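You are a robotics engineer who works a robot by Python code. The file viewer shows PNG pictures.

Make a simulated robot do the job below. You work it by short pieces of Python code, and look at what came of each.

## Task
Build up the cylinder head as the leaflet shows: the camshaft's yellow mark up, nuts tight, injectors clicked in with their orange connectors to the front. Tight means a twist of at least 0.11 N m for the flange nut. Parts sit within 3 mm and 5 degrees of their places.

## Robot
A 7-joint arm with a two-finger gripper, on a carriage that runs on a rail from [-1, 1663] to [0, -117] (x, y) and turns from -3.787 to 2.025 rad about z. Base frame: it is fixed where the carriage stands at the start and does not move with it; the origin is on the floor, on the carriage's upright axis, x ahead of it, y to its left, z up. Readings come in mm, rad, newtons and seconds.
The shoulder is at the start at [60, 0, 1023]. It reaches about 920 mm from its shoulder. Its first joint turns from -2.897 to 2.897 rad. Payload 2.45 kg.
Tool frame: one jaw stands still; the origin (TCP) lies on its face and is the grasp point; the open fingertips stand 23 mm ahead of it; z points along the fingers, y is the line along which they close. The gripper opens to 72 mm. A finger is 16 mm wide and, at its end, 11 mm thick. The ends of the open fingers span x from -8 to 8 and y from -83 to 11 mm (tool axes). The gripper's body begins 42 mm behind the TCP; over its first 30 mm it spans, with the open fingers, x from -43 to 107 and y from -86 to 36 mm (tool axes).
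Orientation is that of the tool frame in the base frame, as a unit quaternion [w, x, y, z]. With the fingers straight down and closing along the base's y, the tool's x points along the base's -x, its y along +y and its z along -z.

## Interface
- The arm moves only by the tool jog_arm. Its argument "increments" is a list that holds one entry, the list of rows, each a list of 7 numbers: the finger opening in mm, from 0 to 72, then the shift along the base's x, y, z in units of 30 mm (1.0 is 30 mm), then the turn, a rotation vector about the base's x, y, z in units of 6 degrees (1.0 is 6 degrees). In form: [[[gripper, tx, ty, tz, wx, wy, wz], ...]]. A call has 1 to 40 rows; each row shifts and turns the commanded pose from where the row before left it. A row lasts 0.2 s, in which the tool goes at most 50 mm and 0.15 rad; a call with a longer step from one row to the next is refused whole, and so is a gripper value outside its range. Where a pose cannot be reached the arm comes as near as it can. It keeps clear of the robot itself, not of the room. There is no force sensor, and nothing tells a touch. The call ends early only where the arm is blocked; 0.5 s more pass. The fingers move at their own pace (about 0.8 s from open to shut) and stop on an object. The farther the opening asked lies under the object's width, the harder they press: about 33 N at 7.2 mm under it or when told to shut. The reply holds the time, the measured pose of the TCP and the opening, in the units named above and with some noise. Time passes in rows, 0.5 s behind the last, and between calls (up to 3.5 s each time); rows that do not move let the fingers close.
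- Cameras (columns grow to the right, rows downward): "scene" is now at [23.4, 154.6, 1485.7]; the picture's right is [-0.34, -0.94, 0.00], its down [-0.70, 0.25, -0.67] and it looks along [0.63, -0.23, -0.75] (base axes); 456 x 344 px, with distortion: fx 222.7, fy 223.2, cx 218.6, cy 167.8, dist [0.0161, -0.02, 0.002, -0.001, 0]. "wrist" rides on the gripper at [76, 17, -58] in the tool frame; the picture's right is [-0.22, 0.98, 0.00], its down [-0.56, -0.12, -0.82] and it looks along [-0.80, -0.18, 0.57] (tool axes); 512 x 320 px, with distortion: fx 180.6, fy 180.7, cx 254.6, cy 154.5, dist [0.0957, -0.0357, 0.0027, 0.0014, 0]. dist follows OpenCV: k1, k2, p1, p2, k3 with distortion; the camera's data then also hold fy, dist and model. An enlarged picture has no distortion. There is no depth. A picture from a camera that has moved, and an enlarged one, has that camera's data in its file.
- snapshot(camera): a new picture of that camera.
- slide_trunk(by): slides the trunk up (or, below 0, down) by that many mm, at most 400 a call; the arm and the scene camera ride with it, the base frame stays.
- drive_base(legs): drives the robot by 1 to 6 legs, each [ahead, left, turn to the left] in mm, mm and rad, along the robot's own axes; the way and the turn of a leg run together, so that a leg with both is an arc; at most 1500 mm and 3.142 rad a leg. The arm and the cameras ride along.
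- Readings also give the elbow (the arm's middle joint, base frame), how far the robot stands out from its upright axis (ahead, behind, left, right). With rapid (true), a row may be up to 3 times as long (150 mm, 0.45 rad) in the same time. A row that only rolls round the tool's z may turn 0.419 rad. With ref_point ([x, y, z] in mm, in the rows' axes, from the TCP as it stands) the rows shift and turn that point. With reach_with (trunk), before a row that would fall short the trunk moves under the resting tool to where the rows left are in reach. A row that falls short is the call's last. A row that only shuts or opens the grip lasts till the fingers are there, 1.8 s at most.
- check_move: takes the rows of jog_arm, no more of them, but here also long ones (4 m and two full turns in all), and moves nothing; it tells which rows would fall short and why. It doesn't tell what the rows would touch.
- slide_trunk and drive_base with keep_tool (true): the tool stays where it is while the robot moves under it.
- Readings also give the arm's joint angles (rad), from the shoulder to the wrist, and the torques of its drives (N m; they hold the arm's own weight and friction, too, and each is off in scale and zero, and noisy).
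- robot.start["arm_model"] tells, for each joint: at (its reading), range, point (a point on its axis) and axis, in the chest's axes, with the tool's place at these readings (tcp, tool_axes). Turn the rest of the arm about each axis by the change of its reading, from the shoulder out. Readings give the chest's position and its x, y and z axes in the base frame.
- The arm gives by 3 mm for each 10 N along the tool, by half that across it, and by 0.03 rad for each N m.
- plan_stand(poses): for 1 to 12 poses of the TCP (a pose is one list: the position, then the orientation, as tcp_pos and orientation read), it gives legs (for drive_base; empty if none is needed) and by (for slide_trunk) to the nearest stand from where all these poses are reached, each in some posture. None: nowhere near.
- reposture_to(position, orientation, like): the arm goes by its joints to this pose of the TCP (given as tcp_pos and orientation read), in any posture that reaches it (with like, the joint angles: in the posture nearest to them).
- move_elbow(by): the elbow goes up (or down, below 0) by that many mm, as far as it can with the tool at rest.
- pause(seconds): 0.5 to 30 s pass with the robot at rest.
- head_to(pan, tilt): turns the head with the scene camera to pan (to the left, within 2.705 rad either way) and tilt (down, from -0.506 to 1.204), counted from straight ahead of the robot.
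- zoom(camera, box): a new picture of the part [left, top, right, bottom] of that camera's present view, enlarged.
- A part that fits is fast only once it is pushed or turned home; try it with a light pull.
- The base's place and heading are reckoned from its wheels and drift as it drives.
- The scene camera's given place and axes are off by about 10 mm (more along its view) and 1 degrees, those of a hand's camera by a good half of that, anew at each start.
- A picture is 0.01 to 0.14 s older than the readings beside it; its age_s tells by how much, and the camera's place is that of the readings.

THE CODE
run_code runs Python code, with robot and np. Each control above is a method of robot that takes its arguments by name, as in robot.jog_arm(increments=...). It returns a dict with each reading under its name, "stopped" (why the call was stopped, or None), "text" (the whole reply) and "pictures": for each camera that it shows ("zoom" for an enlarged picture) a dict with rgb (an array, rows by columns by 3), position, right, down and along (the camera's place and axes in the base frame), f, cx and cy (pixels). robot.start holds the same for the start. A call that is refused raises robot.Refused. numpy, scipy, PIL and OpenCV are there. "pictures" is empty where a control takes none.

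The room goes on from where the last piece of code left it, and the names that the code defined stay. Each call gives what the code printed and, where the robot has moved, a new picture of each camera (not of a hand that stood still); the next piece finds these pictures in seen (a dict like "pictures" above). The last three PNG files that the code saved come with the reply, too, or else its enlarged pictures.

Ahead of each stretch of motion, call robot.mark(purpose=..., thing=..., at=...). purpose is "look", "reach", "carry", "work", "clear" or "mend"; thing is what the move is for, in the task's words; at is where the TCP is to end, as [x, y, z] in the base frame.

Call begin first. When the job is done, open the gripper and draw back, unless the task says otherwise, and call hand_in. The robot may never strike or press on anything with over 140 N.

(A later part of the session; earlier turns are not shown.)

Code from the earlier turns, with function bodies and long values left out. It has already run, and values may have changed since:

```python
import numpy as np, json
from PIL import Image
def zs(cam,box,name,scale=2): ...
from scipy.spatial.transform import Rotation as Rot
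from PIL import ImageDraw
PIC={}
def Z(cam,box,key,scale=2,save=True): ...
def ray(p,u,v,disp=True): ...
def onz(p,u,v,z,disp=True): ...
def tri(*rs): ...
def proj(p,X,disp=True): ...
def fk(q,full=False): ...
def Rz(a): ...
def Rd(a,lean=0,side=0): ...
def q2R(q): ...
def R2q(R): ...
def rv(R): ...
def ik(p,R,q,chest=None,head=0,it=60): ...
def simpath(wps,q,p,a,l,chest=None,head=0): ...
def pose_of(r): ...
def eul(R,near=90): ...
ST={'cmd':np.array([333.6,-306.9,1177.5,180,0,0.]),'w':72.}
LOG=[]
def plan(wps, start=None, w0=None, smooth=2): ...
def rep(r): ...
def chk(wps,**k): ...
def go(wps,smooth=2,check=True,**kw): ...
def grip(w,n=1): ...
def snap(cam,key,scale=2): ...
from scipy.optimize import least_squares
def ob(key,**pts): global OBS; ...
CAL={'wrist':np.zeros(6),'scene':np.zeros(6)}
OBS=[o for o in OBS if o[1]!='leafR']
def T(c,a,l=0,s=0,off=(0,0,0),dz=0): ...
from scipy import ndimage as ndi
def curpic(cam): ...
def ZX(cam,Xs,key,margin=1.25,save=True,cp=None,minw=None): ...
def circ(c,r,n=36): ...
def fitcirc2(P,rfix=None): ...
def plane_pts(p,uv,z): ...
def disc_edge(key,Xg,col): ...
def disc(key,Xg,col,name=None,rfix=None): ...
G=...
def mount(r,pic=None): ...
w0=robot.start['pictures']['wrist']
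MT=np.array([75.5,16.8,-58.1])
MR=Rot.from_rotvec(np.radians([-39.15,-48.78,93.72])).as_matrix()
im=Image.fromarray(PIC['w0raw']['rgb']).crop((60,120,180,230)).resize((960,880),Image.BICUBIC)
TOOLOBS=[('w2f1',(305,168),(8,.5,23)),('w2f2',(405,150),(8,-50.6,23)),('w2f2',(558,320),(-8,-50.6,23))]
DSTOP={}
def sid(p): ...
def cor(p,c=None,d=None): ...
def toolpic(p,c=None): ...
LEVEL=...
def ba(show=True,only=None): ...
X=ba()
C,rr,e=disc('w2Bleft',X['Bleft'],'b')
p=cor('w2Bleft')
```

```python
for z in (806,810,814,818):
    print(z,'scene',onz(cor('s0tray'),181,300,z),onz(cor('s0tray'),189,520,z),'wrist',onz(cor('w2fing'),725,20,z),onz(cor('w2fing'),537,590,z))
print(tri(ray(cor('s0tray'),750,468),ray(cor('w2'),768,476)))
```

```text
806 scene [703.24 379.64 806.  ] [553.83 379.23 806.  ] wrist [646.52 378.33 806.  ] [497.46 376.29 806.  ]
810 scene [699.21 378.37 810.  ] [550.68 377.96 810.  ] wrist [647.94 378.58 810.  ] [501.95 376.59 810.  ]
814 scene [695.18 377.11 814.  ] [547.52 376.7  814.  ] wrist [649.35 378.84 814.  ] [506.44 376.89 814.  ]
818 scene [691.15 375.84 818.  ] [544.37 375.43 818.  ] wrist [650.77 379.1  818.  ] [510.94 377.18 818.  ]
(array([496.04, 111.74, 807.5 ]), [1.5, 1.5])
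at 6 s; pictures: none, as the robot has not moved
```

```python
c=X['Bleft']-[0,0,5.5]
P=T(c,30,20,0,(0,-18.5,18));print(P)
r=go([(P+[0,0,25,0,0,0],50,30),(P,50,10)])
ZX('wrist',circ(X['Bleft'],30),'g1a')
print(disc('g1a',X['Bleft'],'b'))
def in_tool(key,col,R,rdisc,guess):
    # centre of a level disc of known radius, in the tool frame, from one picture
    p=cor(key);tp=toolpic(key)
    Rc=np.array([p['right'],p['down'],p['along']]).T;Rt=np.array([tp['right'],tp['down'],tp['along']]).T
    Rb=Rc@Rt.T;tb=p['position']-Rb@tp['position']
    Xg=tb+Rb@np.array(guess);e=disc_edge(key,Xg,col)
    c,r,err=fitcirc2(plane_pts(p,e,Xg[2])[:,:2]);C=np.r_[c,Xg[2]]
    C=p['position']+(C-p['position'])*rdisc/r
    return Rb.T@(C-tb),C,err
print(in_tool('g1a','b',None,13.43,(0,-18.5,12)))
```

```text
[659.83 389.7  836.21  30.    20.     0.  ]
t 7.5 meas [659.6 390.8 836.9] [29.91 20.15 -0.02] err [-0.23  1.1   0.69 -0.09  0.15 -0.02] w 50.1 stop None
   q [-0.721, 1.101, -0.283, 1.168, 0.234, 0.66, 2.779] tau [1.19, -29.74, -1.98, -7.11, 0.18, -0.31, 0.03] chest [-1.0, -0.1, 1023.7]
(array([657.54, 409.11, 824.8 ]), np.float64(13.324786992944798), np.float64(0.03612904594092381))
(array([  2.38, -17.6 ,  12.19]), array([657.07, 409.14, 824.1 ]), np.float64(0.03660599045943158))
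at 8 s; pictures: scene, wrist, g1a.png
```

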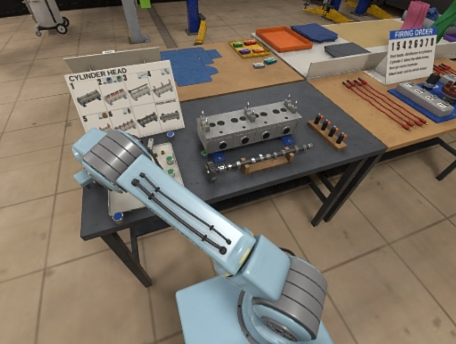

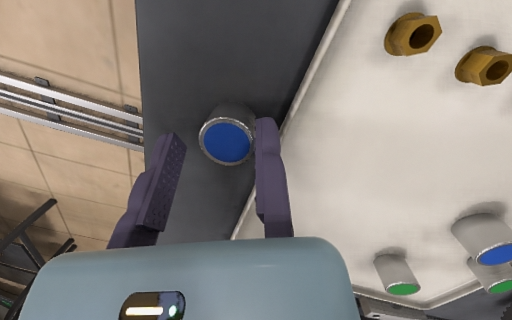

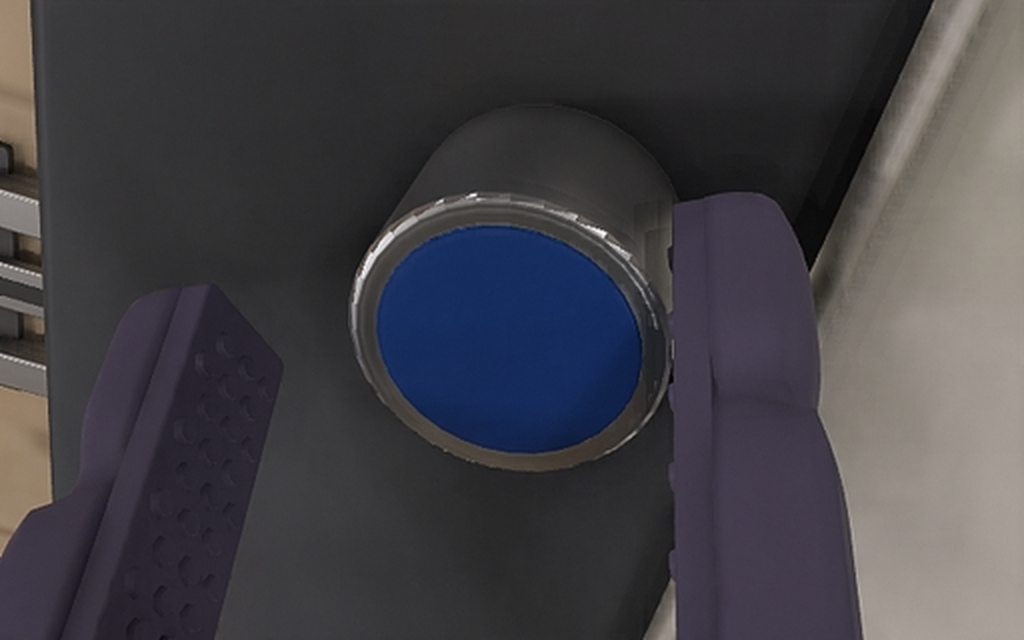

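```python
grip(27)
robot.mark(purpose='carry',thing='blue tappet',at=[716,-120,945])
P0=ST['cmd'].copy()
Pb=T([721.3,-103.8,1015],0,20,0,(2,-16.5,12));print(Pb)
r=go([(P0+[0,0,70,0,0,0],None,30),([690,250,1010,22,20,0],None,45),([712,0,1035,5,20,0],None,45),(Pb,None,35)],smooth=3)
snap('wrist','w3');
```

```text
t 8.8 meas [659.6 390.8 837.2] [29.9  20.29  0.07] err [-0.23  1.1   0.99 -0.1   0.29  0.07] w 31.6 stop None
   q [-0.721, 1.1, -0.283, 1.168, 0.234, 0.66, 2.779] tau [0.96, -28.59, -1.8, -7.5, 0.08, -0.23, 0.08] chest [-1.0, -0.1, 1023.7]
[ 715.32 -120.3  1025.59    0.     20.      0.  ]
t 12.9 meas [ 715.  -120.2 1025.2] [-0.14 20.04  0.14] err [-0.32  0.1  -0.39 -0.14  0.04  0.14] w 31.6 stop None
   q [-0.038, 0.757, -0.435, 1.3, 0.25, 0.983, 2.358] tau [0.65, -25.02, -2.73, -8.47, 0.19, -0.17, 0.13] chest [-0.9, -0.1, 1022.9]
at 13 s; pictures: scene, wrist, w3.png
```

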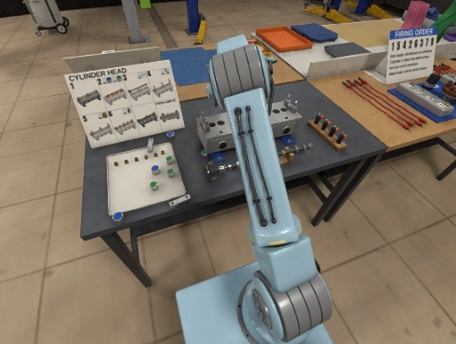

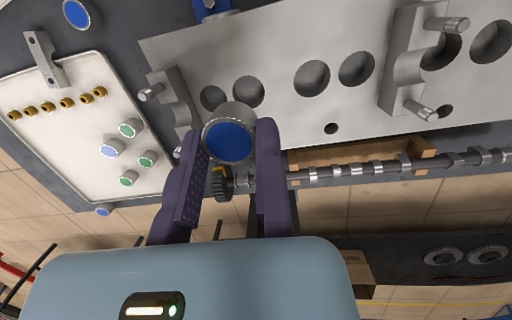

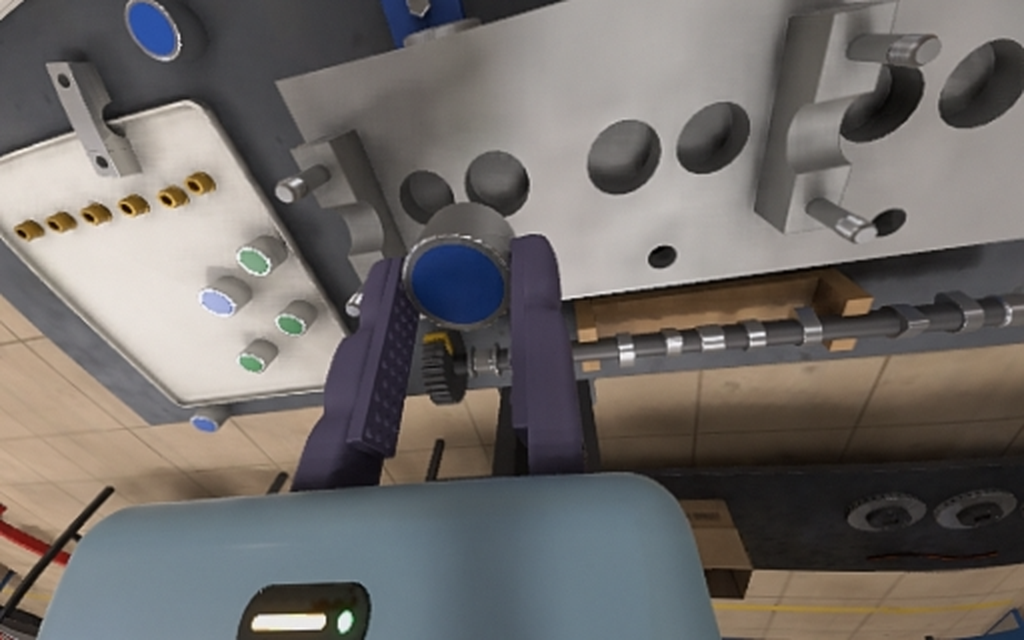

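```python
def rim(key,C,r,name=None,span=2.5,sign=1,arc=None,rfix=None,it=2,draw=False,chan=None):
    p=cor(key);im=p['rgb'].astype(float)
    g=ndi.gaussian_filter(im.mean(2) if chan is None else chan(im),.8);C=np.array(C,float)
    for k in range(it):
        sp=span if k==0 else min(span,.9)
        t=np.radians(np.linspace(0,360,120,endpoint=False) if arc is None else np.linspace(*arc,80));rs=np.arange(r-sp,r+sp,.02)
        Pn=np.stack([C[0]+np.outer(np.cos(t),rs),C[1]+np.outer(np.sin(t),rs),np.full((len(t),len(rs)),C[2])],-1)
        uv=proj(p,Pn.reshape(-1,3),False)
        I=ndi.map_coordinates(g,[uv[:,1],uv[:,0]],order=1,cval=np.nan).reshape(len(t),-1)
        ok=~np.isnan(I).any(1);D=sign*ndi.gaussian_filter1d(np.nan_to_num(I),4,axis=1,order=1,mode='nearest')
        j=D.argmax(1);st=D.max(1);ok&=(st>.25*np.median(st[ok]))&(j>1)&(j<len(rs)-2)
        E=Pn[np.arange(len(t)),j][ok]
        c,r,err=fitcirc2(E[:,:2],rfix);C[:2]=c
    if name: ob(key,**{name:proj(p,C)[0]})
    if draw:
        s=p['scale'];I=Image.fromarray(p['rgb']).resize((p['rgb'].shape[1]*s,p['rgb'].shape[0]*s),Image.LANCZOS);d=ImageDraw.Draw(I)
        for u in proj(p,E): d.ellipse([u[0]-1,u[1]-1,u[0]+1,u[1]+1],fill='red')
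        I.save(key+'.png')
    return C,round(r,2),round(err,3),int(ok.sum())
cp=curpic('wrist');zd=914.1
BY={'b1':-65.8,'b2':-103.8,'b3':-165.8,'b4':-203.9,'b5':-266,'b6':-304,'b7':-367,'b8':-405.3}
RB={'b1':15,'b2':17,'b3':17,'b4':15,'b5':15,'b6':17,'b7':17,'b8':15}
for n in ['b1','b2','b3','b4','b6']:
    C=[722,BY[n],zd];ZX('wrist',circ(C,22),'w3'+n,cp=cp,save=False)
    print(n,rim('w3'+n,C,RB[n],n,draw=n=='b2',arc=(-120,120) if n in('b1','b2') else None,span=3.5))
ZX('wrist',circ(X['inj2'],12),'w3i2',cp=cp,save=False);print(rim('w3i2',X['inj2'],7.5,'inj2'))
for key in ['s0head','w0head','w1head']:
    for n in ['b2','b3','b4','inj1','inj2','inj3']:
        print(key,n,rim(key,X[n],RB.get(n,7.5),n if (key,n)!=('w1head','b2') else None))
Z('wrist',[380,0,512,135],'w3mid');Z('wrist',[0,0,170,130],'w3left');
```

```text
b1 (array([719.6 , -67.66, 914.1 ]), np.float64(14.61), np.float64(0.042), 76)
b2 (array([ 719.78, -105.45,  914.1 ]), np.float64(16.61), np.float64(0.055), 77)
b3 (array([ 720.06, -167.12,  914.1 ]), np.float64(16.63), np.float64(0.042), 120)
b4 (array([ 720.24, -204.96,  914.1 ]), np.float64(14.67), np.float64(0.039), 120)
b6 (array([ 720.72, -304.69,  914.1 ]), np.float64(16.65), np.float64(0.047), 120)
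(array([ 664.46, -186.28,  914.13]), np.float64(7.34), np.float64(0.021), 120)
s0head b2 (array([ 721.26, -103.91,  914.13]), np.float64(16.44), np.float64(0.199), 120)
s0head b3 (array([ 721.62, -165.87,  914.13]), np.float64(16.43), np.float64(0.218), 120)
s0head b4 (array([ 721.96, -203.97,  914.1 ]), np.float64(14.36), np.float64(0.3), 120)
s0head inj1 (array([665.03, -85.01, 914.14]), np.float64(6.96), np.float64(0.221), 120)
s0head inj2 (array([ 665.86, -185.21,  914.13]), np.float64(7.08), np.float64(0.314), 120)
s0head inj3 (array([ 666.4 , -285.28,  914.13]), np.float64(7.02), np.float64(0.185), 120)
w0head b2 (array([ 721.98, -103.88,  914.13]), np.float64(16.56), np.float64(0.389), 120)
w0head b3 (array([ 722.3 , -166.09,  914.13]), np.float64(16.57), np.float64(0.282), 120)
w0head b4 (array([ 722.57, -204.19,  914.1 ]), np.float64(14.54), np.float64(0.23), 120)
w0head inj1 (array([665.61, -85.06, 914.14]), np.float64(7.26), np.float64(0.313), 120)
w0head inj2 (array([ 666.28, -185.15,  914.13]), np.float64(7.14), np.float64(0.243), 120)
w0head inj3 (array([ 666.6 , -285.58,  914.13]), np.float64(7.1), np.float64(0.22), 120)
w1head b2 (array([ 721.25, -104.01,  914.13]), np.float64(16.52), np.float64(0.243), 120)
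w1head b3 (array([ 721.57, -165.77,  914.13]), np.float64(16.42), np.float64(0.266), 120)
w1head b4 (array([ 721.8 , -203.68,  914.1 ]), np.float64(14.38), np.float64(0.313), 116)
w1head inj1 (array([665.31, -85.61, 914.14]), np.float64(7.17), np.float64(0.143), 120)
w1head inj2 (array([ 665.85, -185.25,  914.13]), np.float64(7.0), np.float64(0.252), 120)
w1head inj3 (array([ 666.01, -284.74,  914.13]), np.float64(6.61), np.float64(0.29), 120)
at 13 s; pictures: w3b2.png, w3mid.png, w3left.png
```

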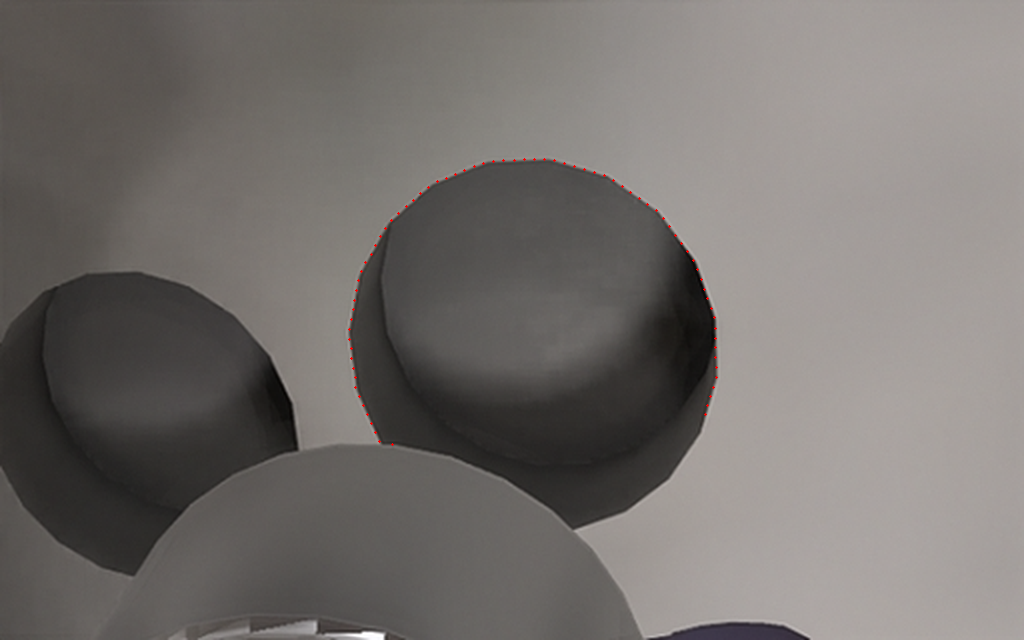

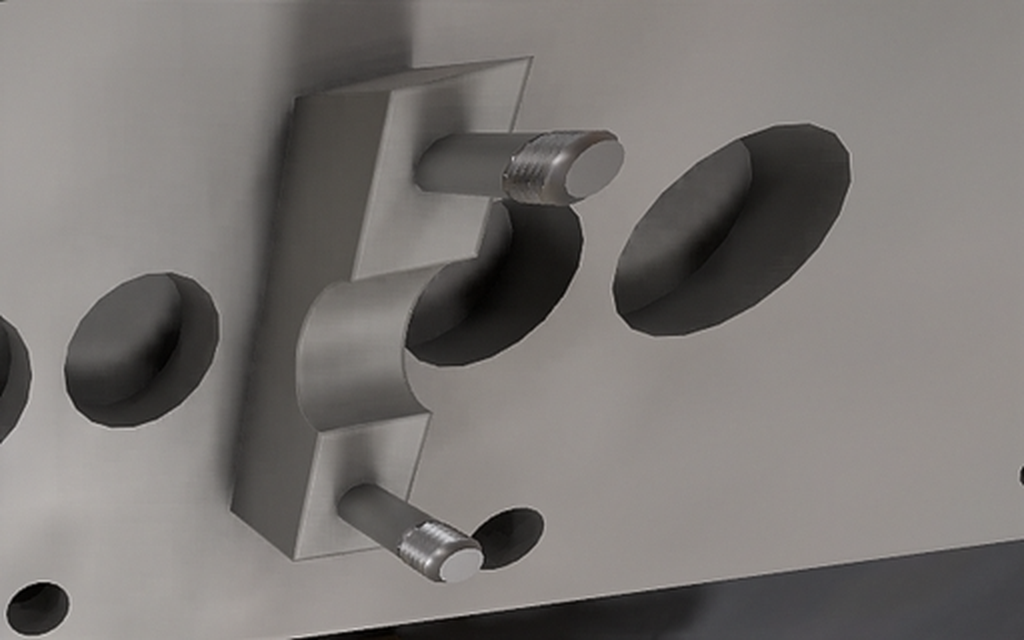

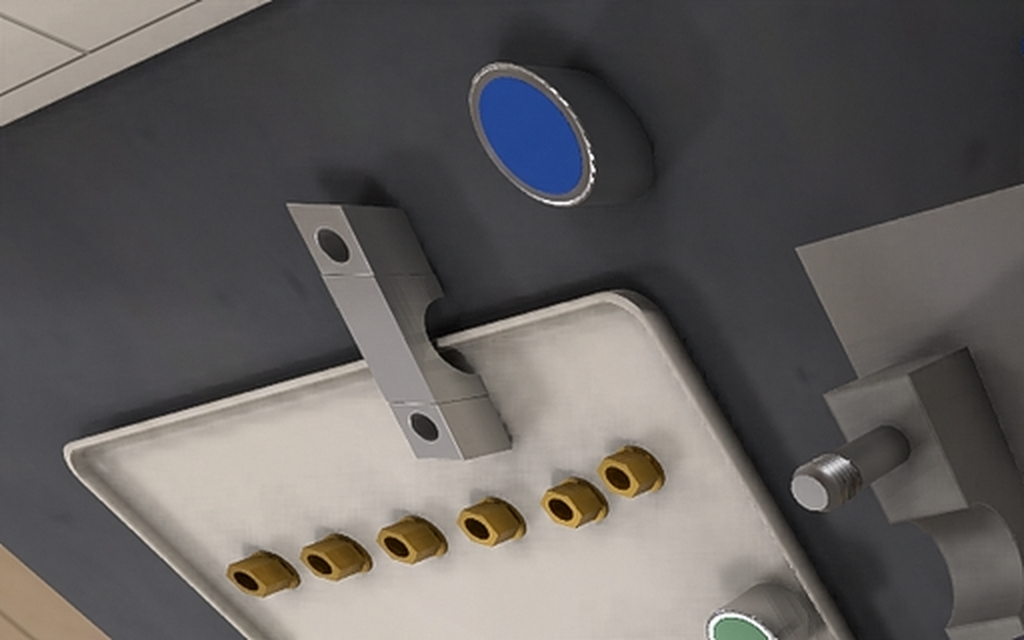

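```python
ob('w3mid',sMb=(595,168),sMf=(461,565));ob('w3left',sLb=(809,491),cBL=(797,247),n6=(618,480),n1=(245,580),cap1a=(333,246),cap1b=(424,426))
ob('s0tray',cap1a=(497,74),cap1b=(488,130));ob('w0tray',cap1a=(603,493),cap1b=(657,451))
print(disc('w3left',X['Bback'],'b','Bback'))
for n,(x,c) in G.items():
    if n not in('Bleft','Bfront'):
        ZX('wrist',circ(X[n],20),'w3'+n,cp=cp,save=False);print(n,disc('w3'+n,X[n],c,n))
ob('g1a',Bleft=proj(cor('g1a'),disc('g1a',X['Bleft'],'b')[0])[0])
X=ba()
Z('wrist',[180,85,290,180],'h3')
print(in_tool('h3','b',None,13.4,(2,-16.5,12)))
```

```text
(array([825.44,  98.46, 824.83]), np.float64(13.278604431635431), np.float64(0.03692295426675507))
Btray (array([635.6 , 193.91, 828.96]), np.float64(12.29892721984637), np.float64(0.1318589419924736))
G1 (array([669.85, 132.09, 828.98]), np.float64(11.357920011396201), np.float64(0.04268254022339324))
G2 (array([600.16, 140.53, 828.97]), np.float64(11.332350040825231), np.float64(0.034165907565860465))
G3 (array([559.14, 211.69, 828.97]), np.float64(11.311868984569447), np.float64(0.03413066182266))
rms 0.5357235369363049 wrist [-1.21 -6.09 -1.78] [-0.04 -0.    0.24] +- [0.55 0.43 1.05] [0.09 0.1  0.1 ] 
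scene [ -4.25   6.37 -11.92] [-0.4   0.38 -0.74]
scene [-0.03  0.04 -0.05] [-0.    0.   -0.01]
wrist [-0.1  -0.52 -0.38] [0.02 0.01 0.02]
wrist [ 0.35 -0.15  0.66] [ 0.04  0.04 -0.06]
wrist [ 0.03  0.12 -0.29] [ 0.   -0.02  0.04]
wrist [-0.03  0.67  0.02] [-0.01 -0.   -0.  ]
wrist [-0.61 -0.49 -0.29] [-0.04 -0.04  0.01]
Bback [827.36  99.27 825.05] [0.71 0.75 1.24]
Bfront [469.61 346.05 824.98] [1.05 0.67 1.25]
Bleft [656.86 408.95 824.98] [0.93 0.66 1.26]
Btray [636.92 196.79 828.68] [0.65 0.54 1.23]
G1 [671.19 134.16 828.83] [0.6  0.56 1.22]
G2 [601.09 143.06 828.75] [0.61 0.53 1.24]
G3 [559.92 214.96 828.77] [0.7  0.54 1.25]
b2 [ 720.65 -104.9   914.23] [0.64 0.58 1.11]
b3 [ 720.74 -166.77  914.23] [0.71 0.62 1.11]
b4 [ 720.81 -204.7   914.23] [0.76 0.66 1.11]
b8 [ 721.58 -406.03  914.2 ] [1.58 1.14 1.11]
boltL [623.96 -65.57 813.68] [0.78 0.64 1.29]
boltR [ 624.47 -406.03  813.68] [1.46 1.08 1.32]
cBL [782.35 -18.3  914.1 ] [0.64 0.68 1.11]
cFL [645.6  -18.49 914.24] [0.65 0.61 1.1 ]
cFR [ 646.95 -453.5   914.22] [1.51 1.1  1.11]
cap1a [818.8  189.61 820.04] [0.78 0.94 1.43]
cap1b [766.79 201.99 823.74] [0.77 0.86 1.39]
cap2a [463.17 165.56 819.3 ] [0.81 0.89 1.4 ]
cap2b [471.14 112.04 819.46] [0.86 0.9  1.49]
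inj1 [664.52 -85.89 914.25] [0.71 0.65 1.1 ]
inj2 [ 664.9  -185.8   914.23] [0.74 0.6  1.1 ]
inj3 [ 664.91 -286.07  914.22] [1.06 0.81 1.11]
inj4 [ 665.42 -386.22  914.21] [1.43 0.99 1.11]
n1 [730.28 344.03 814.72] [0.84 0.67 1.37]
n6 [735.79 152.77 815.57] [0.74 0.79 1.4 ]
plateL [611.02 -41.82 803.13] [0.75 0.63 1.31]
plateR [ 613.2  -430.58  801.54] [2.53 1.69 2.85]
sLb [747.65 -35.63 970.09] [0.62 0.64 1.09]
sLf [693.44 -36.12 969.89] [0.72 0.71 1.1 ]
sMb [ 747.79 -236.08  970.08] [0.81 0.75 1.1 ]
sMf [ 693.55 -236.22  969.95] [0.82 0.71 1.09]
sRb [ 749.01 -436.2   970.03] [1.83 1.19 1.1 ]
sRf [ 694.5  -436.17  970.03] [1.71 1.13 1.1 ]
(array([  3.66, -15.73,  11.2 ]), array([ 722.52, -103.9 , 1013.71]), np.float64(0.03084971189015029))
at 13 s; pictures: h3.png
```

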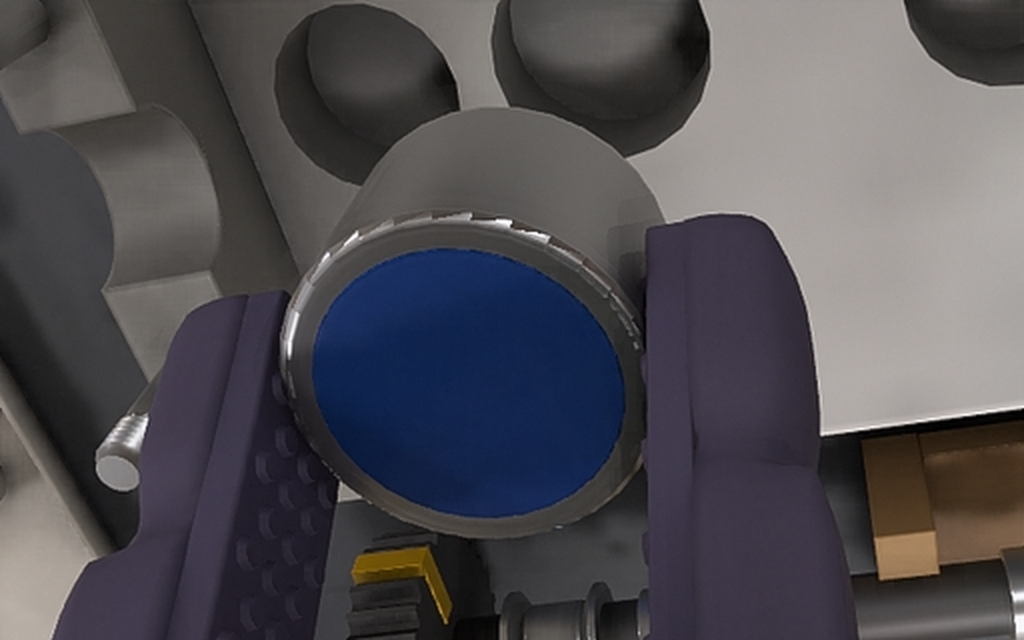

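```python
for k,n,c in [('w3left','Bback','b'),('w1back','Bback','b'),('w2Bleft','Bleft','b'),('g1a','Bleft','b'),('w2Btray','Btray','b'),('w2G1','G1','g'),('w3G1','G1','g'),('w2G2','G2','g'),('w3G2','G2','g'),('w2G3','G3','g')]:
    print(k,n,disc(k,X[n],c))
for n in ['b2','b3','b4','b1','b6']:
    print(n,rim('w3'+n,[720.7,BY[n]-.9,914.23],RB[n]-.35,arc=(-120,120) if n in('b1','b2') else None))
def disc3d(key,col,rdisc,Cg):
    p=cor(key);e=disc_edge(key,Cg,col)
    d=np.c_[(e[:,0]-p['cx'])/p['f'],(e[:,1]-p['cy'])/p['f'],np.ones(len(e))]@np.array([p['right'],p['down'],p['along']])
    def f(x):
        n=np.r_[x[3:5],1];n/=np.linalg.norm(n)
        Pn=p['position']+d*(((x[:3]-p['position'])@n)/(d@n))[:,None]
        return np.linalg.norm(Pn-x[:3],axis=1)-rdisc
    s=least_squares(f,[*Cg,0,0],loss='cauchy',f_scale=.05)
    return s.x[:3],np.degrees(s.x[3:5]),np.median(abs(s.fun))
print('held',disc3d('h3','b',13.4,[722.5,-103.9,1013.7]))
print('before',disc3d('g1a','b',13.4,X['Bleft']))
print('before',disc3d('w2Bleft','b',13.4,X['Bleft']))
# depth of the bore
p=cor('w3b2')
for dd in (18,20,22,24,26): print(dd,proj(p,circ([720.65,-104.9,914.23-dd],16.66,360))[:,1].max())
```

```text
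w3left Bback (array([827.32,  99.4 , 825.05]), np.float64(13.3282854044947), np.float64(0.037903599971144786))
w1back Bback (array([827.45,  99.19, 825.05]), np.float64(13.343749759365497), np.float64(0.029219447841290602))
w2Bleft Bleft (array([656.86, 408.94, 824.98]), np.float64(13.459202007966452), np.float64(0.02013902108752852))
g1a Bleft (array([656.87, 408.95, 824.98]), np.float64(13.468769704393914), np.float64(0.03654383262184613))
w2Btray Btray (array([636.96, 196.82, 828.68]), np.float64(13.435859600412273), np.float64(0.022702747700495962))
w2G1 G1 (array([671.19, 134.14, 828.83]), np.float64(11.406774190363343), np.float64(0.020228556471195702))
w3G1 G1 (array([671.18, 134.17, 828.83]), np.float64(11.424381499157269), np.float64(0.03883136747041149))
w2G2 G2 (array([601.09, 143.06, 828.75]), np.float64(11.415099696254458), np.float64(0.0233947328136761))
w3G2 G2 (array([601.12, 143.01, 828.75]), np.float64(11.404254999237578), np.float64(0.03450331942057261))
w2G3 G3 (array([559.92, 214.94, 828.77]), np.float64(11.427123744428254), np.float64(0.022237609469188513))
b2 (array([ 720.64, -104.9 ,  914.23]), np.float64(16.67), np.float64(0.045), 77)
b3 (array([ 720.74, -166.76,  914.23]), np.float64(16.68), np.float64(0.041), 120)
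b4 (array([ 720.81, -204.68,  914.23]), np.float64(14.7), np.float64(0.04), 120)
b1 (array([720.58, -66.96, 914.23]), np.float64(14.67), np.float64(0.04), 76)
b6 (array([ 720.99, -304.53,  914.23]), np.float64(16.66), np.float64(0.046), 120)
held (array([ 722.41, -103.82, 1013.52]), array([ 0.39, -0.13]), np.float64(0.023736388241013984))
before (array([657.25, 408.91, 825.54]), array([-0.21, -0.7 ]), np.float64(0.024931699891523884))
before (array([657.09, 408.86, 825.69]), array([-0.07, -0.59]), np.float64(0.015661029073562815))
18 464.3908576898848
20 457.61092649851344
22 450.93383481122817
24 444.3572604013518
26 437.8789504377023
at 13 s; pictures: none, as the robot has not moved
```

```python
HO=np.array([720.87,-235.8,914.23]);HY=np.radians(.1)
def H(x,y,z=0): return HO+Rz(HY)@np.array([x,y,z],float)
BO={'b1':169,'b2':131,'b3':69,'b4':31,'b5':-31,'b6':-69,'b7':-131,'b8':-169}
FE={n:(H(0,y),14.68 if abs(y) in(169,31) else 16.67) for n,y in BO.items()}
FE.update({f'inj{i+1}':(H(-56,150-100*i),7.36) for i in range(4)})
def rimpts(key,C,r,span,sign=1,n=90):
    p=cor(key);g=ndi.gaussian_filter(p['rgb'].astype(float).mean(2),.8)
    t=np.linspace(0,2*np.pi,n,endpoint=False);rs=np.arange(r-span,r+span,.02)
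    Pn=np.stack([C[0]+np.outer(np.cos(t),rs),C[1]+np.outer(np.sin(t),rs),np.full((len(t),len(rs)),C[2])],-1)
    uv=proj(p,Pn.reshape(-1,3),False)
    I=ndi.map_coordinates(g,[uv[:,1],uv[:,0]],order=1,cval=np.nan).reshape(len(t),-1)
    ok=~np.isnan(I).any(1);D=sign*ndi.gaussian_filter1d(np.nan_to_num(I),4,axis=1,order=1,mode='nearest')
    j=D.argmax(1);st=D.max(1);ok&=(st>.25)&(j>1)&(j<len(rs)-2)
    return uv.reshape(len(t),-1,2)[np.arange(len(t)),j][ok]
def visible(cp,C,m=6):
    p=cor(cp);d=np.array(C)-p['position']
    if d@p['along']<.35*np.linalg.norm(d): return False
    u=proj(p,C,False)[0];Hh,W=cp['rgb'].shape[:2]
    return m<u[0]<W-m and m<u[1]<(235 if cp['cam']=='wrist' else Hh-m)
def locate(names,cam='wrist',spans=(2.5,.8,.4),pri=(1.,.002),tag='L',show=True):
    cp=curpic(cam);s=sid(cp);ks=[]
    for n in names:
        C,r=FE[n]
        if visible(cp,C): ZX(cam,circ(C,r+5),tag+n,cp=cp,save=False);ks.append(n)
    for sp in spans:
        E={n:rimpts(tag+n,*FE[n],sp) for n in ks}
        def f(d):
            res=[(np.linalg.norm(plane_pts(cor(tag+n,None,d),E[n],FE[n][0][2])[:,:2]-FE[n][0][:2],axis=1)-FE[n][1])/.08 for n in ks]
            res=np.concatenate(res);res=np.sign(res)*np.sqrt(np.log1p(res**2))*.5
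            return np.r_[res,d[:3]/pri[0],d[3:]/pri[1]]
        o=least_squares(f,DSTOP.get(s,np.zeros(6)),x_scale=[1,1,1,.003,.003,.003]);DSTOP[s]=o.x
    if show:
        print('locate',cor(cp)['position']-cor(cp,None,np.zeros(6))['position'],np.degrees(o.x[3:]),{n:int((abs(np.linalg.norm(plane_pts(cor(tag+n),E[n],FE[n][0][2])[:,:2]-FE[n][0][:2],axis=1)-FE[n][1])<.15).sum()) for n in ks})
    return cp
RD={'b':13.42,'g':11.41}
def held_tappet(col,key='h'):
    Z('wrist',[180,85,290,180],key)
    t,C,_=in_tool(key,col,None,RD[col],(2,-16 if col=='b' else -14,12))
    C,tilt,e=disc3d(key,col,RD[col],C);print('held: tool',t,'top',C,'tilt',tilt,round(e,3));return C,tilt,t
r=go([(ST['cmd']+[-1.75,-1.05,-69.3,0,0,0],None,20)])
locate(['b1','b2','b3','b4','inj1','inj2']);C,tilt,t=held_tappet('b');print('off',C-FE['b2'][0])
```

```text
t 14.2 meas [ 712.9 -121.4  957.1] [-0.14 20.04  0.14] err [-0.67 -0.05  0.81 -0.14  0.04  0.14] w 31.6 stop None
   q [-0.021, 0.824, -0.391, 1.386, 0.36, 0.808, 2.339] tau [1.58, -25.18, -2.3, -8.22, 0.27, -0.13, 0.07] chest [-1.0, -0.2, 1022.9]
locate [ 0.19  0.38 -0.29] [0.01 0.07 0.04] {'b1': 52, 'b2': 32, 'b3': 83, 'b4': 86, 'inj1': 90, 'inj2': 90}
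held: tool [  3.45 -15.83  11.42] top [ 720.96 -104.28  945.82] tilt [ 0.16 -0.06] 0.025
off [ 0.32  0.52 31.59]
at 14 s; pictures: scene, wrist, h.png
```

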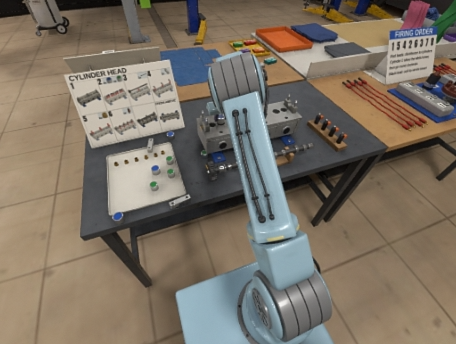

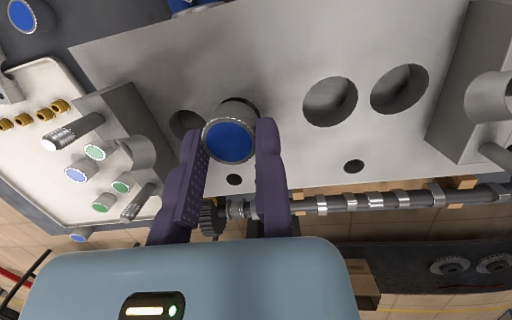

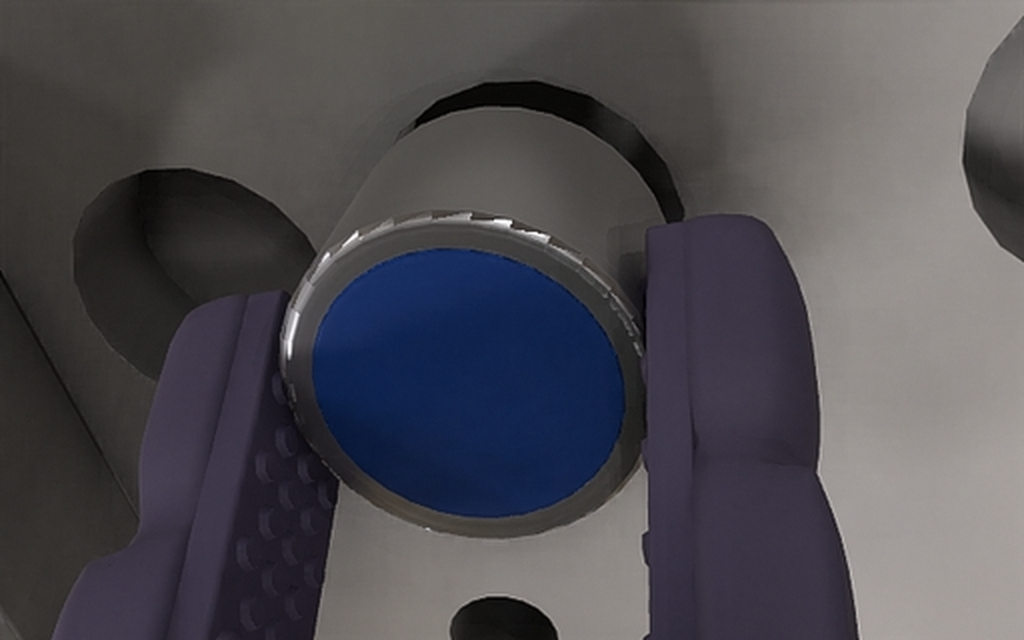

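```python
c0=ST['cmd'].copy()
r=go([(c0+[-.32,-.52,-2,0,0,0],None,2),(c0+[-.32,-.52,-14.8,0,0,0],None,4)],smooth=1)
locate(['b1','b3','b4','inj1','inj2']);C,tilt,t=held_tappet('b');print('off',C-FE['b2'][0])
```

```text
t 15.8 meas [ 711.9 -121.2  940.5] [-0.14 20.04  0.14] err [-1.35  0.67 -0.99 -0.14  0.04  0.14] w 31.6 stop None
   q [-0.016, 0.843, -0.38, 1.4, 0.384, 0.773, 2.33] tau [1.16, -26.59, -2.65, -7.7, 0.17, 0.03, 0.01] chest [-0.9, -0.1, 1022.9]
locate [0.03 1.34 0.63] [ 0.06 -0.    0.04] {'b1': 59, 'b3': 83, 'b4': 86, 'inj1': 90, 'inj2': 90}
held: tool [  3.47 -15.81  11.39] top [ 720.49 -104.66  930.4 ] tilt [ 0.23 -0.08] 0.023
off [-0.15  0.14 16.17]
at 16 s; pictures: scene, wrist, h.png
```

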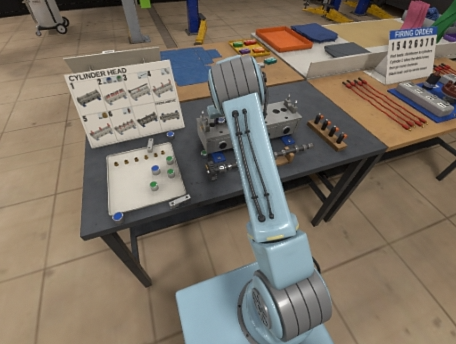

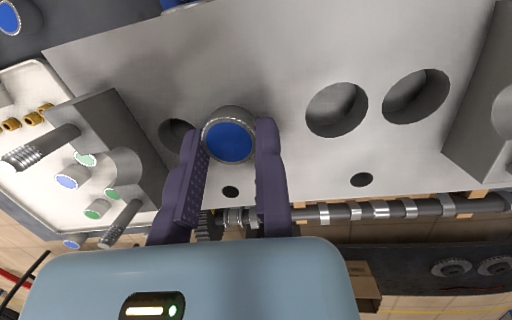

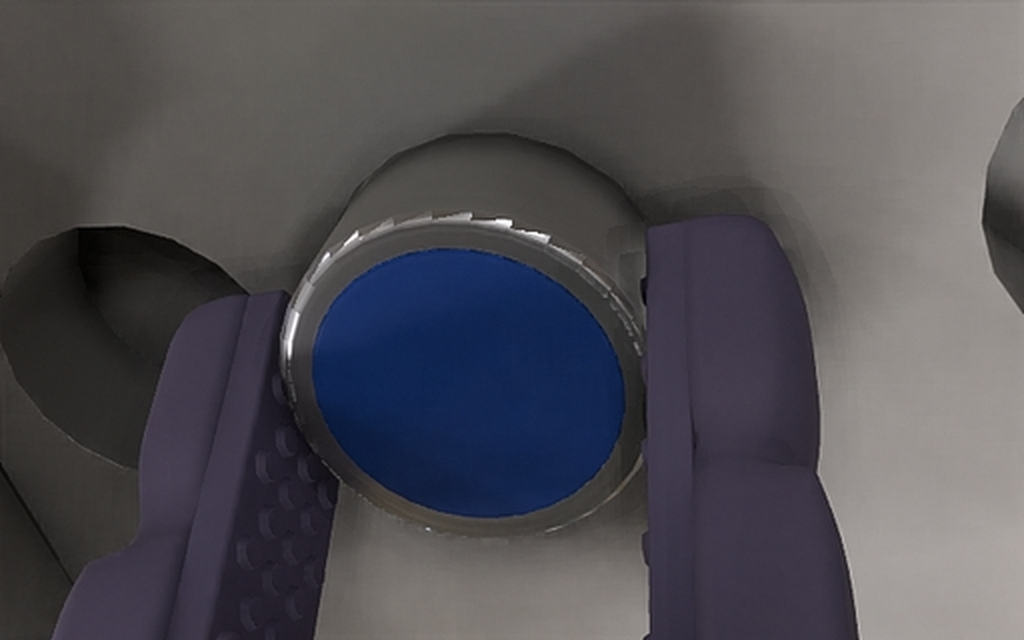

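```python
robot.mark(purpose='clear',thing='blue tappet',at=[713,-123,1020])
grip(44)
locate(['b1','b3','b4','inj1','inj2']);C,tilt,t=held_tappet('b');print('off',C-FE['b2'][0])
print('leaflet BR',onz(cor('w1back'),463,490,801),'edge',onz(cor('w1back'),880,5,801),'BL',onz(cor('s0tray'),68,130,801))
# top right corner from scene zoom a and the start's wrist zoom c
print(PIC['a']['cam'],PIC['c']['cam'])
print('TR',tri(ray(cor('a'),685,176),ray(cor('c'),897,515)),'BR',onz(cor('a'),771,562,801))
```

```text
t 16.3 meas [ 711.9 -121.3  940.5] [-0.14 20.04  0.14] err [-1.35  0.57 -0.99 -0.14  0.04  0.14] w 43.6 stop None
   q [-0.016, 0.843, -0.38, 1.4, 0.384, 0.771, 2.332] tau [1.0, -25.87, -2.35, -7.38, 0.16, -0.05, 0.03] chest [-1.0, -0.1, 1022.9]
locate [0.09 1.37 0.59] [0.06 0.01 0.04] {'b1': 58, 'b3': 82, 'b4': 85, 'inj1': 90, 'inj2': 90}
held: tool [  0.66 -16.27  19.31] top [ 720.6  -104.32  922.14] tilt [0.15 0.26] 0.023
off [-0.04  0.48  7.91]
leaflet BR [883.88  20.22 801.  ] edge [881.01 132.29 801.  ] BL [872.97 442.15 801.  ]
scene wrist
TR (array([1030.  ,   25.95, 1064.23]), [0.01, 0.01]) BR [885.38  21.11 801.  ]
at 16 s; pictures: scene, wrist, h.png
```

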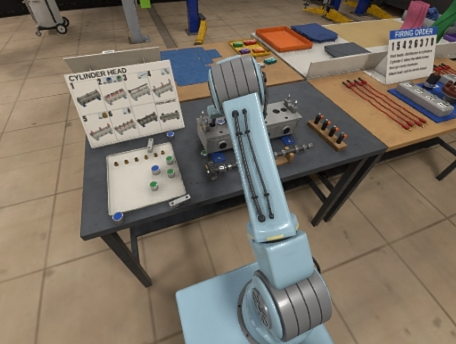

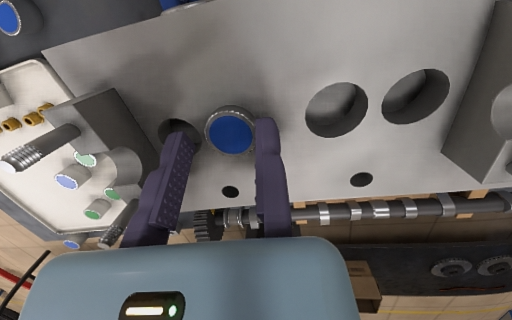

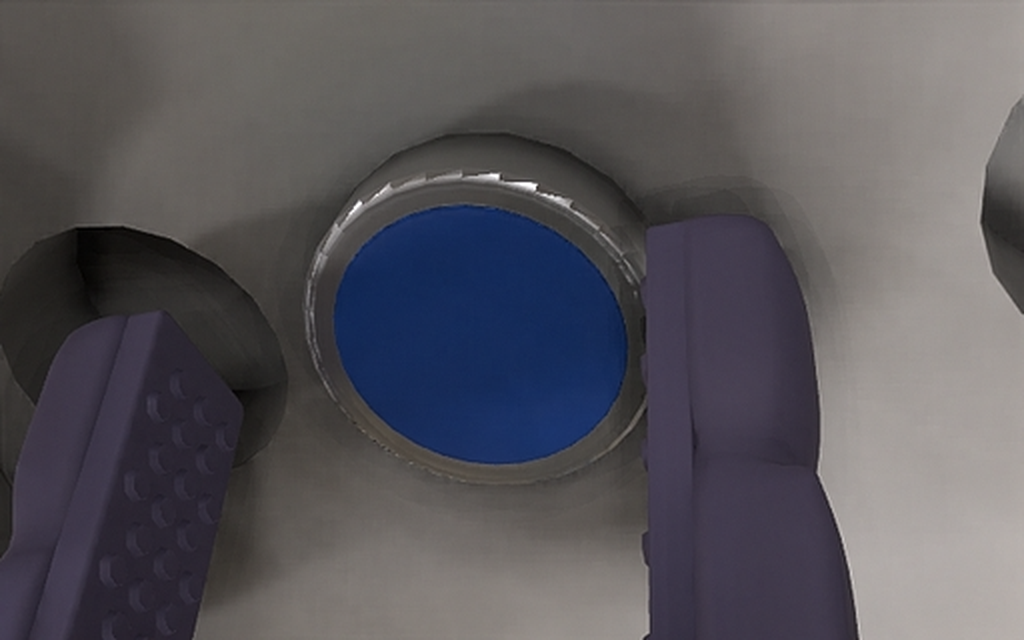

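```python
c0=ST['cmd'].copy()
Pg=T(X['Bback']-[0,0,5.5],5,21,0,(1,-19,18.5));print(Pg)
robot.mark(purpose='reach',thing='blue tappet',at=list(Pg[:3]))
r=go([(c0+[0,-1.5,10,0,0,0],44,12),(c0+[0,-1.5,80,0,0,0],48,35),([790,50,1015,4,21,0],48,45),(Pg+[-10,0,90,0,0,0],48,40)],smooth=3)
snap('wrist','w4');
```

```text
[821.48  79.68 836.47   5.    21.     0.  ]
t 19.3 meas [811.5  79.  926. ] [ 4.87 21.01  0.15] err [ 0.02 -0.68 -0.47 -0.13  0.01  0.15] w 47.4 stop None
   q [-0.276, 1.112, -0.454, 0.881, 0.25, 1.011, 2.649] tau [1.12, -28.99, -2.45, -7.85, 0.24, -0.24, 0.12] chest [-0.5, 0.1, 1024.2]
at 19 s; pictures: scene, wrist, w4.png
```

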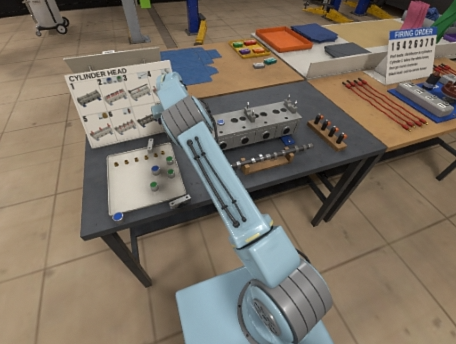

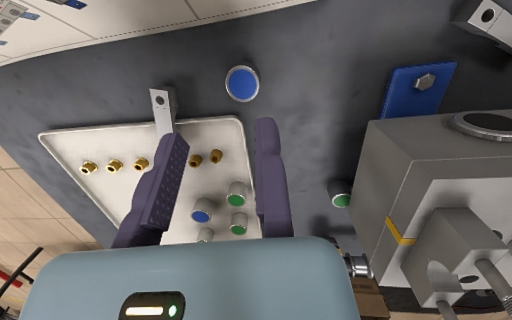

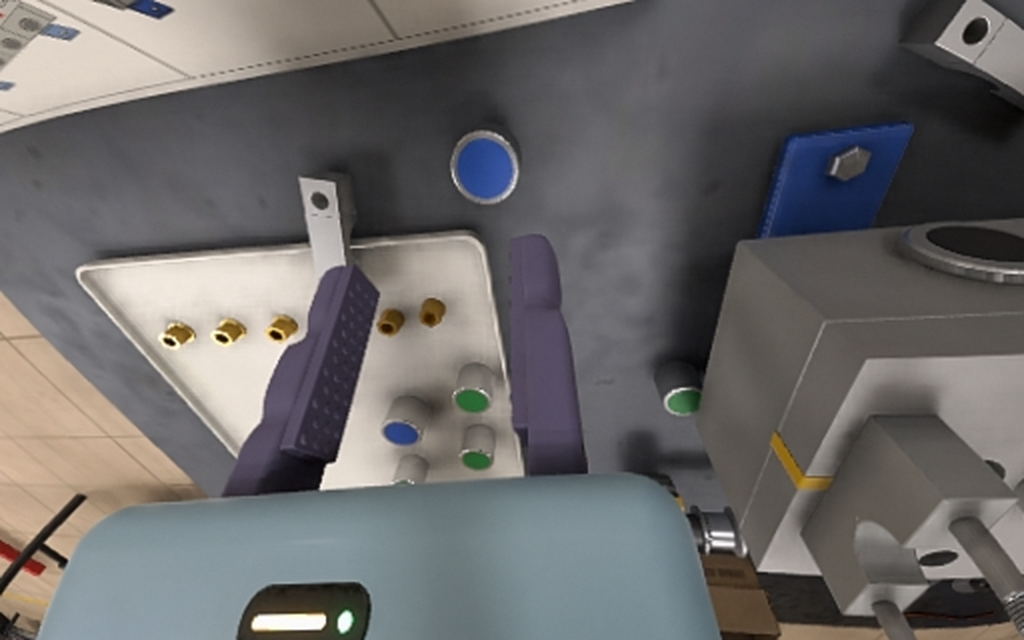

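```python
Z('wrist',[412,0,512,70],'w4cap');Z('wrist',[310,150,420,230],'w4g4');Z('wrist',[340,30,512,150],'w4rear')
cp=curpic('wrist');ZX('wrist',circ(X['Bback'],22),'w4B',cp=cp,save=False);print(disc('w4B',X['Bback'],'b','Bback'),X['Bback'])
print(onz(cor('w4'),976,30,819.3))
```

```text
(array([826.88,  99.55, 825.05]), np.float64(13.47109625142174), np.float64(0.018401327132712808)) [827.36  99.27 825.05]
[854.77 -88.31 819.3 ]
at 19 s; pictures: w4cap.png, w4g4.png, w4rear.png
```

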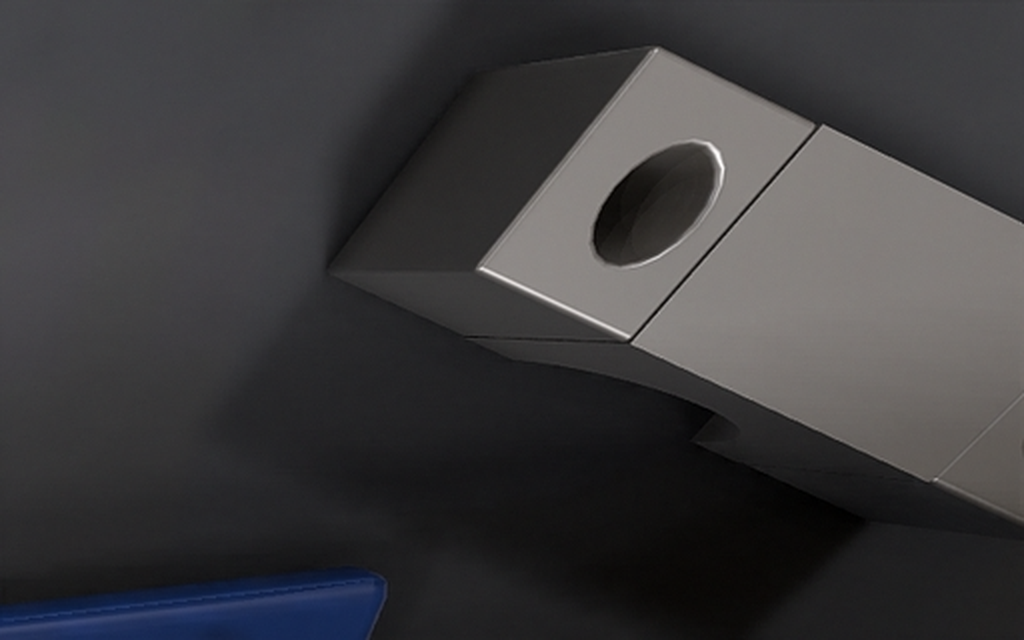

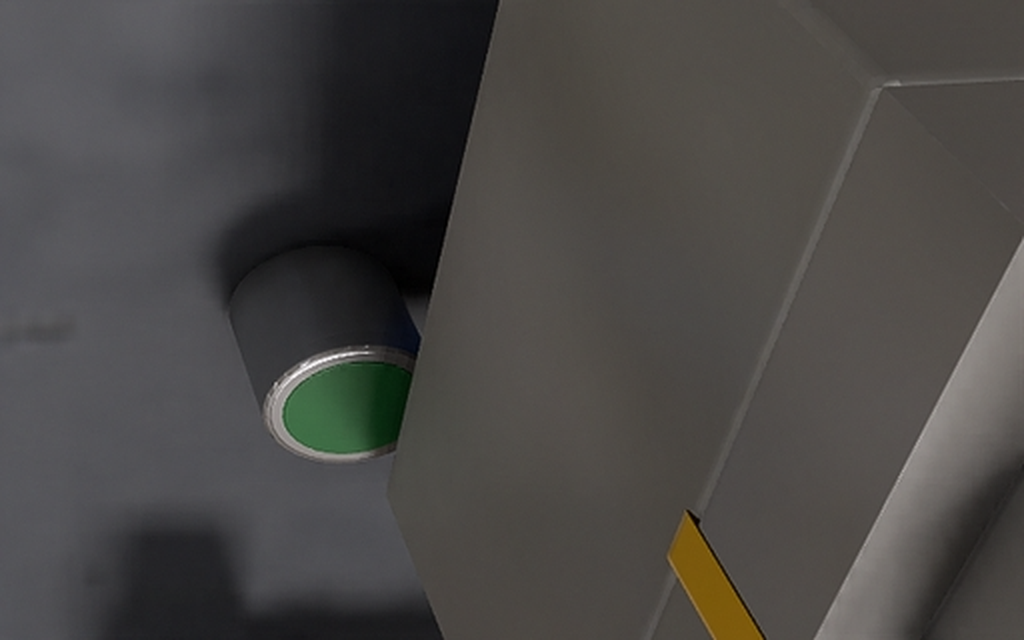

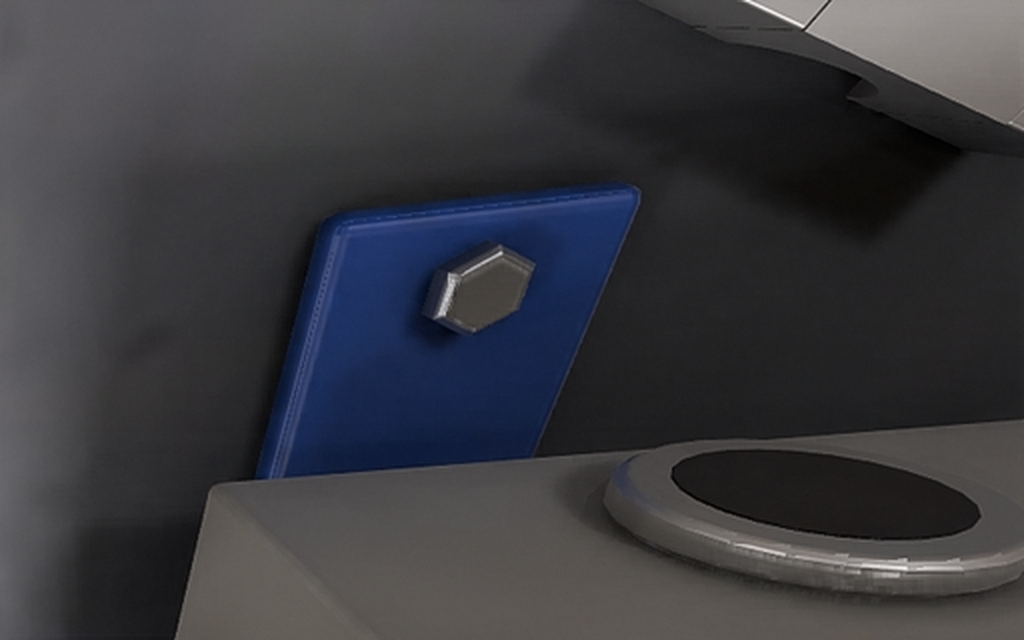

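```python
p=cor('w4cap');zc=819.3
for n,uv in dict(c1=(656,46),c2=(479,270),s1=(822,124),s2=(631,342),s3=(934,483),hole=(658,203)).items(): print(n,onz(p,*uv,zc))
print('foot',onz(p,328,270,799),onz(p,473,76,799))
for h in (797,798,799,800,801): print(h,onz(p,328,270,h))
def disc_part(key,Xg,col):
    e=disc_edge(key,Xg,col);p=cor(key);Pp=plane_pts(p,e,Xg[2])[:,:2]
    s=least_squares(lambda c:np.linalg.norm(Pp-c,axis=1)-RD[col],Xg[:2],loss='cauchy',f_scale=.1)
    s=least_squares(lambda c:np.linalg.norm(Pp-c,axis=1)-RD[col],s.x,loss='arctan',f_scale=.1)
    return np.r_[s.x,Xg[2]]
for k in ('w4g4','w1gear'): print(k,disc_part(k,np.array([664,-13.,825]),'g'))
print('head bottom FL',tri(ray(cor('w4g4'),386,492),ray(cor('w1gear'),762,344)))
print('head bottom BL',tri(ray(cor('w4rear'),212,485),ray(cor('w1head'),643,72)))
```

```text
c1 [866.77 -82.68 819.3 ]
c2 [850.77 -75.45 819.3 ]
s1 [858.91 -99.8  819.3 ]
s2 [842.75 -92.21 819.3 ]
s3 [ 826.24 -127.05  819.3 ]
hole [854.38 -88.87 819.3 ]
foot [850.84 -75.76 799.  ] [866.43 -82.95 799.  ]
797 [850.67 -77.16 797.  ]
798 [850.75 -76.46 798.  ]
799 [850.84 -75.76 799.  ]
800 [850.92 -75.07 800.  ]
801 [851.   -74.37 801.  ]
w4g4 [661.66 -12.54 825.  ]
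w1gear [662.58 -12.96 825.  ]
head bottom FL (array([646.65, -18.73, 830.61]), [0.29, 0.29])
head bottom BL (array([781.78, -18.18, 830.85]), [0.05, 0.05])
at 19 s; pictures: none, as the robot has not moved
```

```python
G4=np.array([662.1,-12.75,825.]);CAP3=np.array([842.8,-113.4,819.3])
Pg=T(np.array([827.1,99.4,825])-[0,0,5.5],5,21,0,(0,-18.5,19))
r=go([(Pg+[0,0,25,0,0,0],48,30),(Pg,48,10)])
C,tilt,t=held_tappet('b')
assert abs(t[0])<6 and -21<t[1]<-15.5
grip(27)
C,tilt,t=held_tappet('b')
def over(bore,t,a,l,s=0,h=31): return T(FE[bore][0]+[0,0,h],a,l,s,t)
Pb=over('b3',t,-5,21);print(Pb)
robot.mark(purpose='carry',thing='blue tappet',at=list(Pb[:3]-[0,0,15]))
c0=ST['cmd'].copy()
r=go([(c0+[0,0,40,0,0,0],None,25),([790,60,1010,3,21,0],None,45),([735,-90,1035,-2,21,0],None,45),(Pb+[0,0,60,0,0,0],None,40),(Pb,None,18)],smooth=3)
locate(['b1','b3','b4','b5','b6','inj1','inj2','inj3']);C,tilt,t=held_tappet('b');print('off',C-FE['b3'][0])
```

```text
t 21.2 meas [822.6  81.8 836.9] [ 4.85 21.01  0.27] err [ 0.67  1.42 -0.34 -0.15  0.01  0.27] w 47.4 stop None
   q [-0.255, 1.264, -0.429, 0.82, 0.312, 0.899, 2.677] tau [0.87, -30.44, -2.02, -7.14, 0.2, -0.26, 0.05] chest [-0.4, 0.1, 1024.2]
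held: tool [  3.08 -17.1   12.69] top [827.2   98.75 825.09] tilt [0.1  0.14] 0.023
t 22.4 meas [822.7  81.7 836.9] [ 4.89 20.75  0.04] err [ 0.77  1.32 -0.34 -0.11 -0.25  0.04] w 31.4 stop None
   q [-0.257, 1.265, -0.435, 0.817, 0.309, 0.902, 2.679] tau [0.55, -29.85, -2.65, -7.94, 0.08, -0.15, 0.1] chest [-0.4, 0.1, 1024.2]
held: tool [  3.12 -15.87  12.59] top [828.91  95.88 824.91] tilt [0.21 0.1 ] 0.023
[ 711.97 -181.96  955.86   -5.     21.      0.  ]
t 26.5 meas [ 712.1 -181.8  955. ] [-4.85 21.01 -0.27] err [ 0.13  0.16 -0.86  0.15  0.01 -0.27] w 31.4 stop None
   q [0.066, 0.852, -0.407, 1.342, 0.38, 0.813, 2.323] tau [1.48, -26.18, -2.2, -8.08, 0.28, -0.16, 0.05] chest [0.7, 0.7, 1023.0]
locate [-0.01  0.19  0.41] [0.   0.1  0.05] {'b1': 83, 'b3': 32, 'b4': 74, 'b5': 62, 'b6': 81, 'inj1': 0, 'inj2': 28, 'inj3': 90}
held: tool [  3.06 -15.88  12.63] top [ 721.16 -166.1   943.6 ] tilt [0.19 0.6 ] 0.023
off [ 0.41  0.7  29.37]
at 27 s; pictures: scene, wrist, h.png
```

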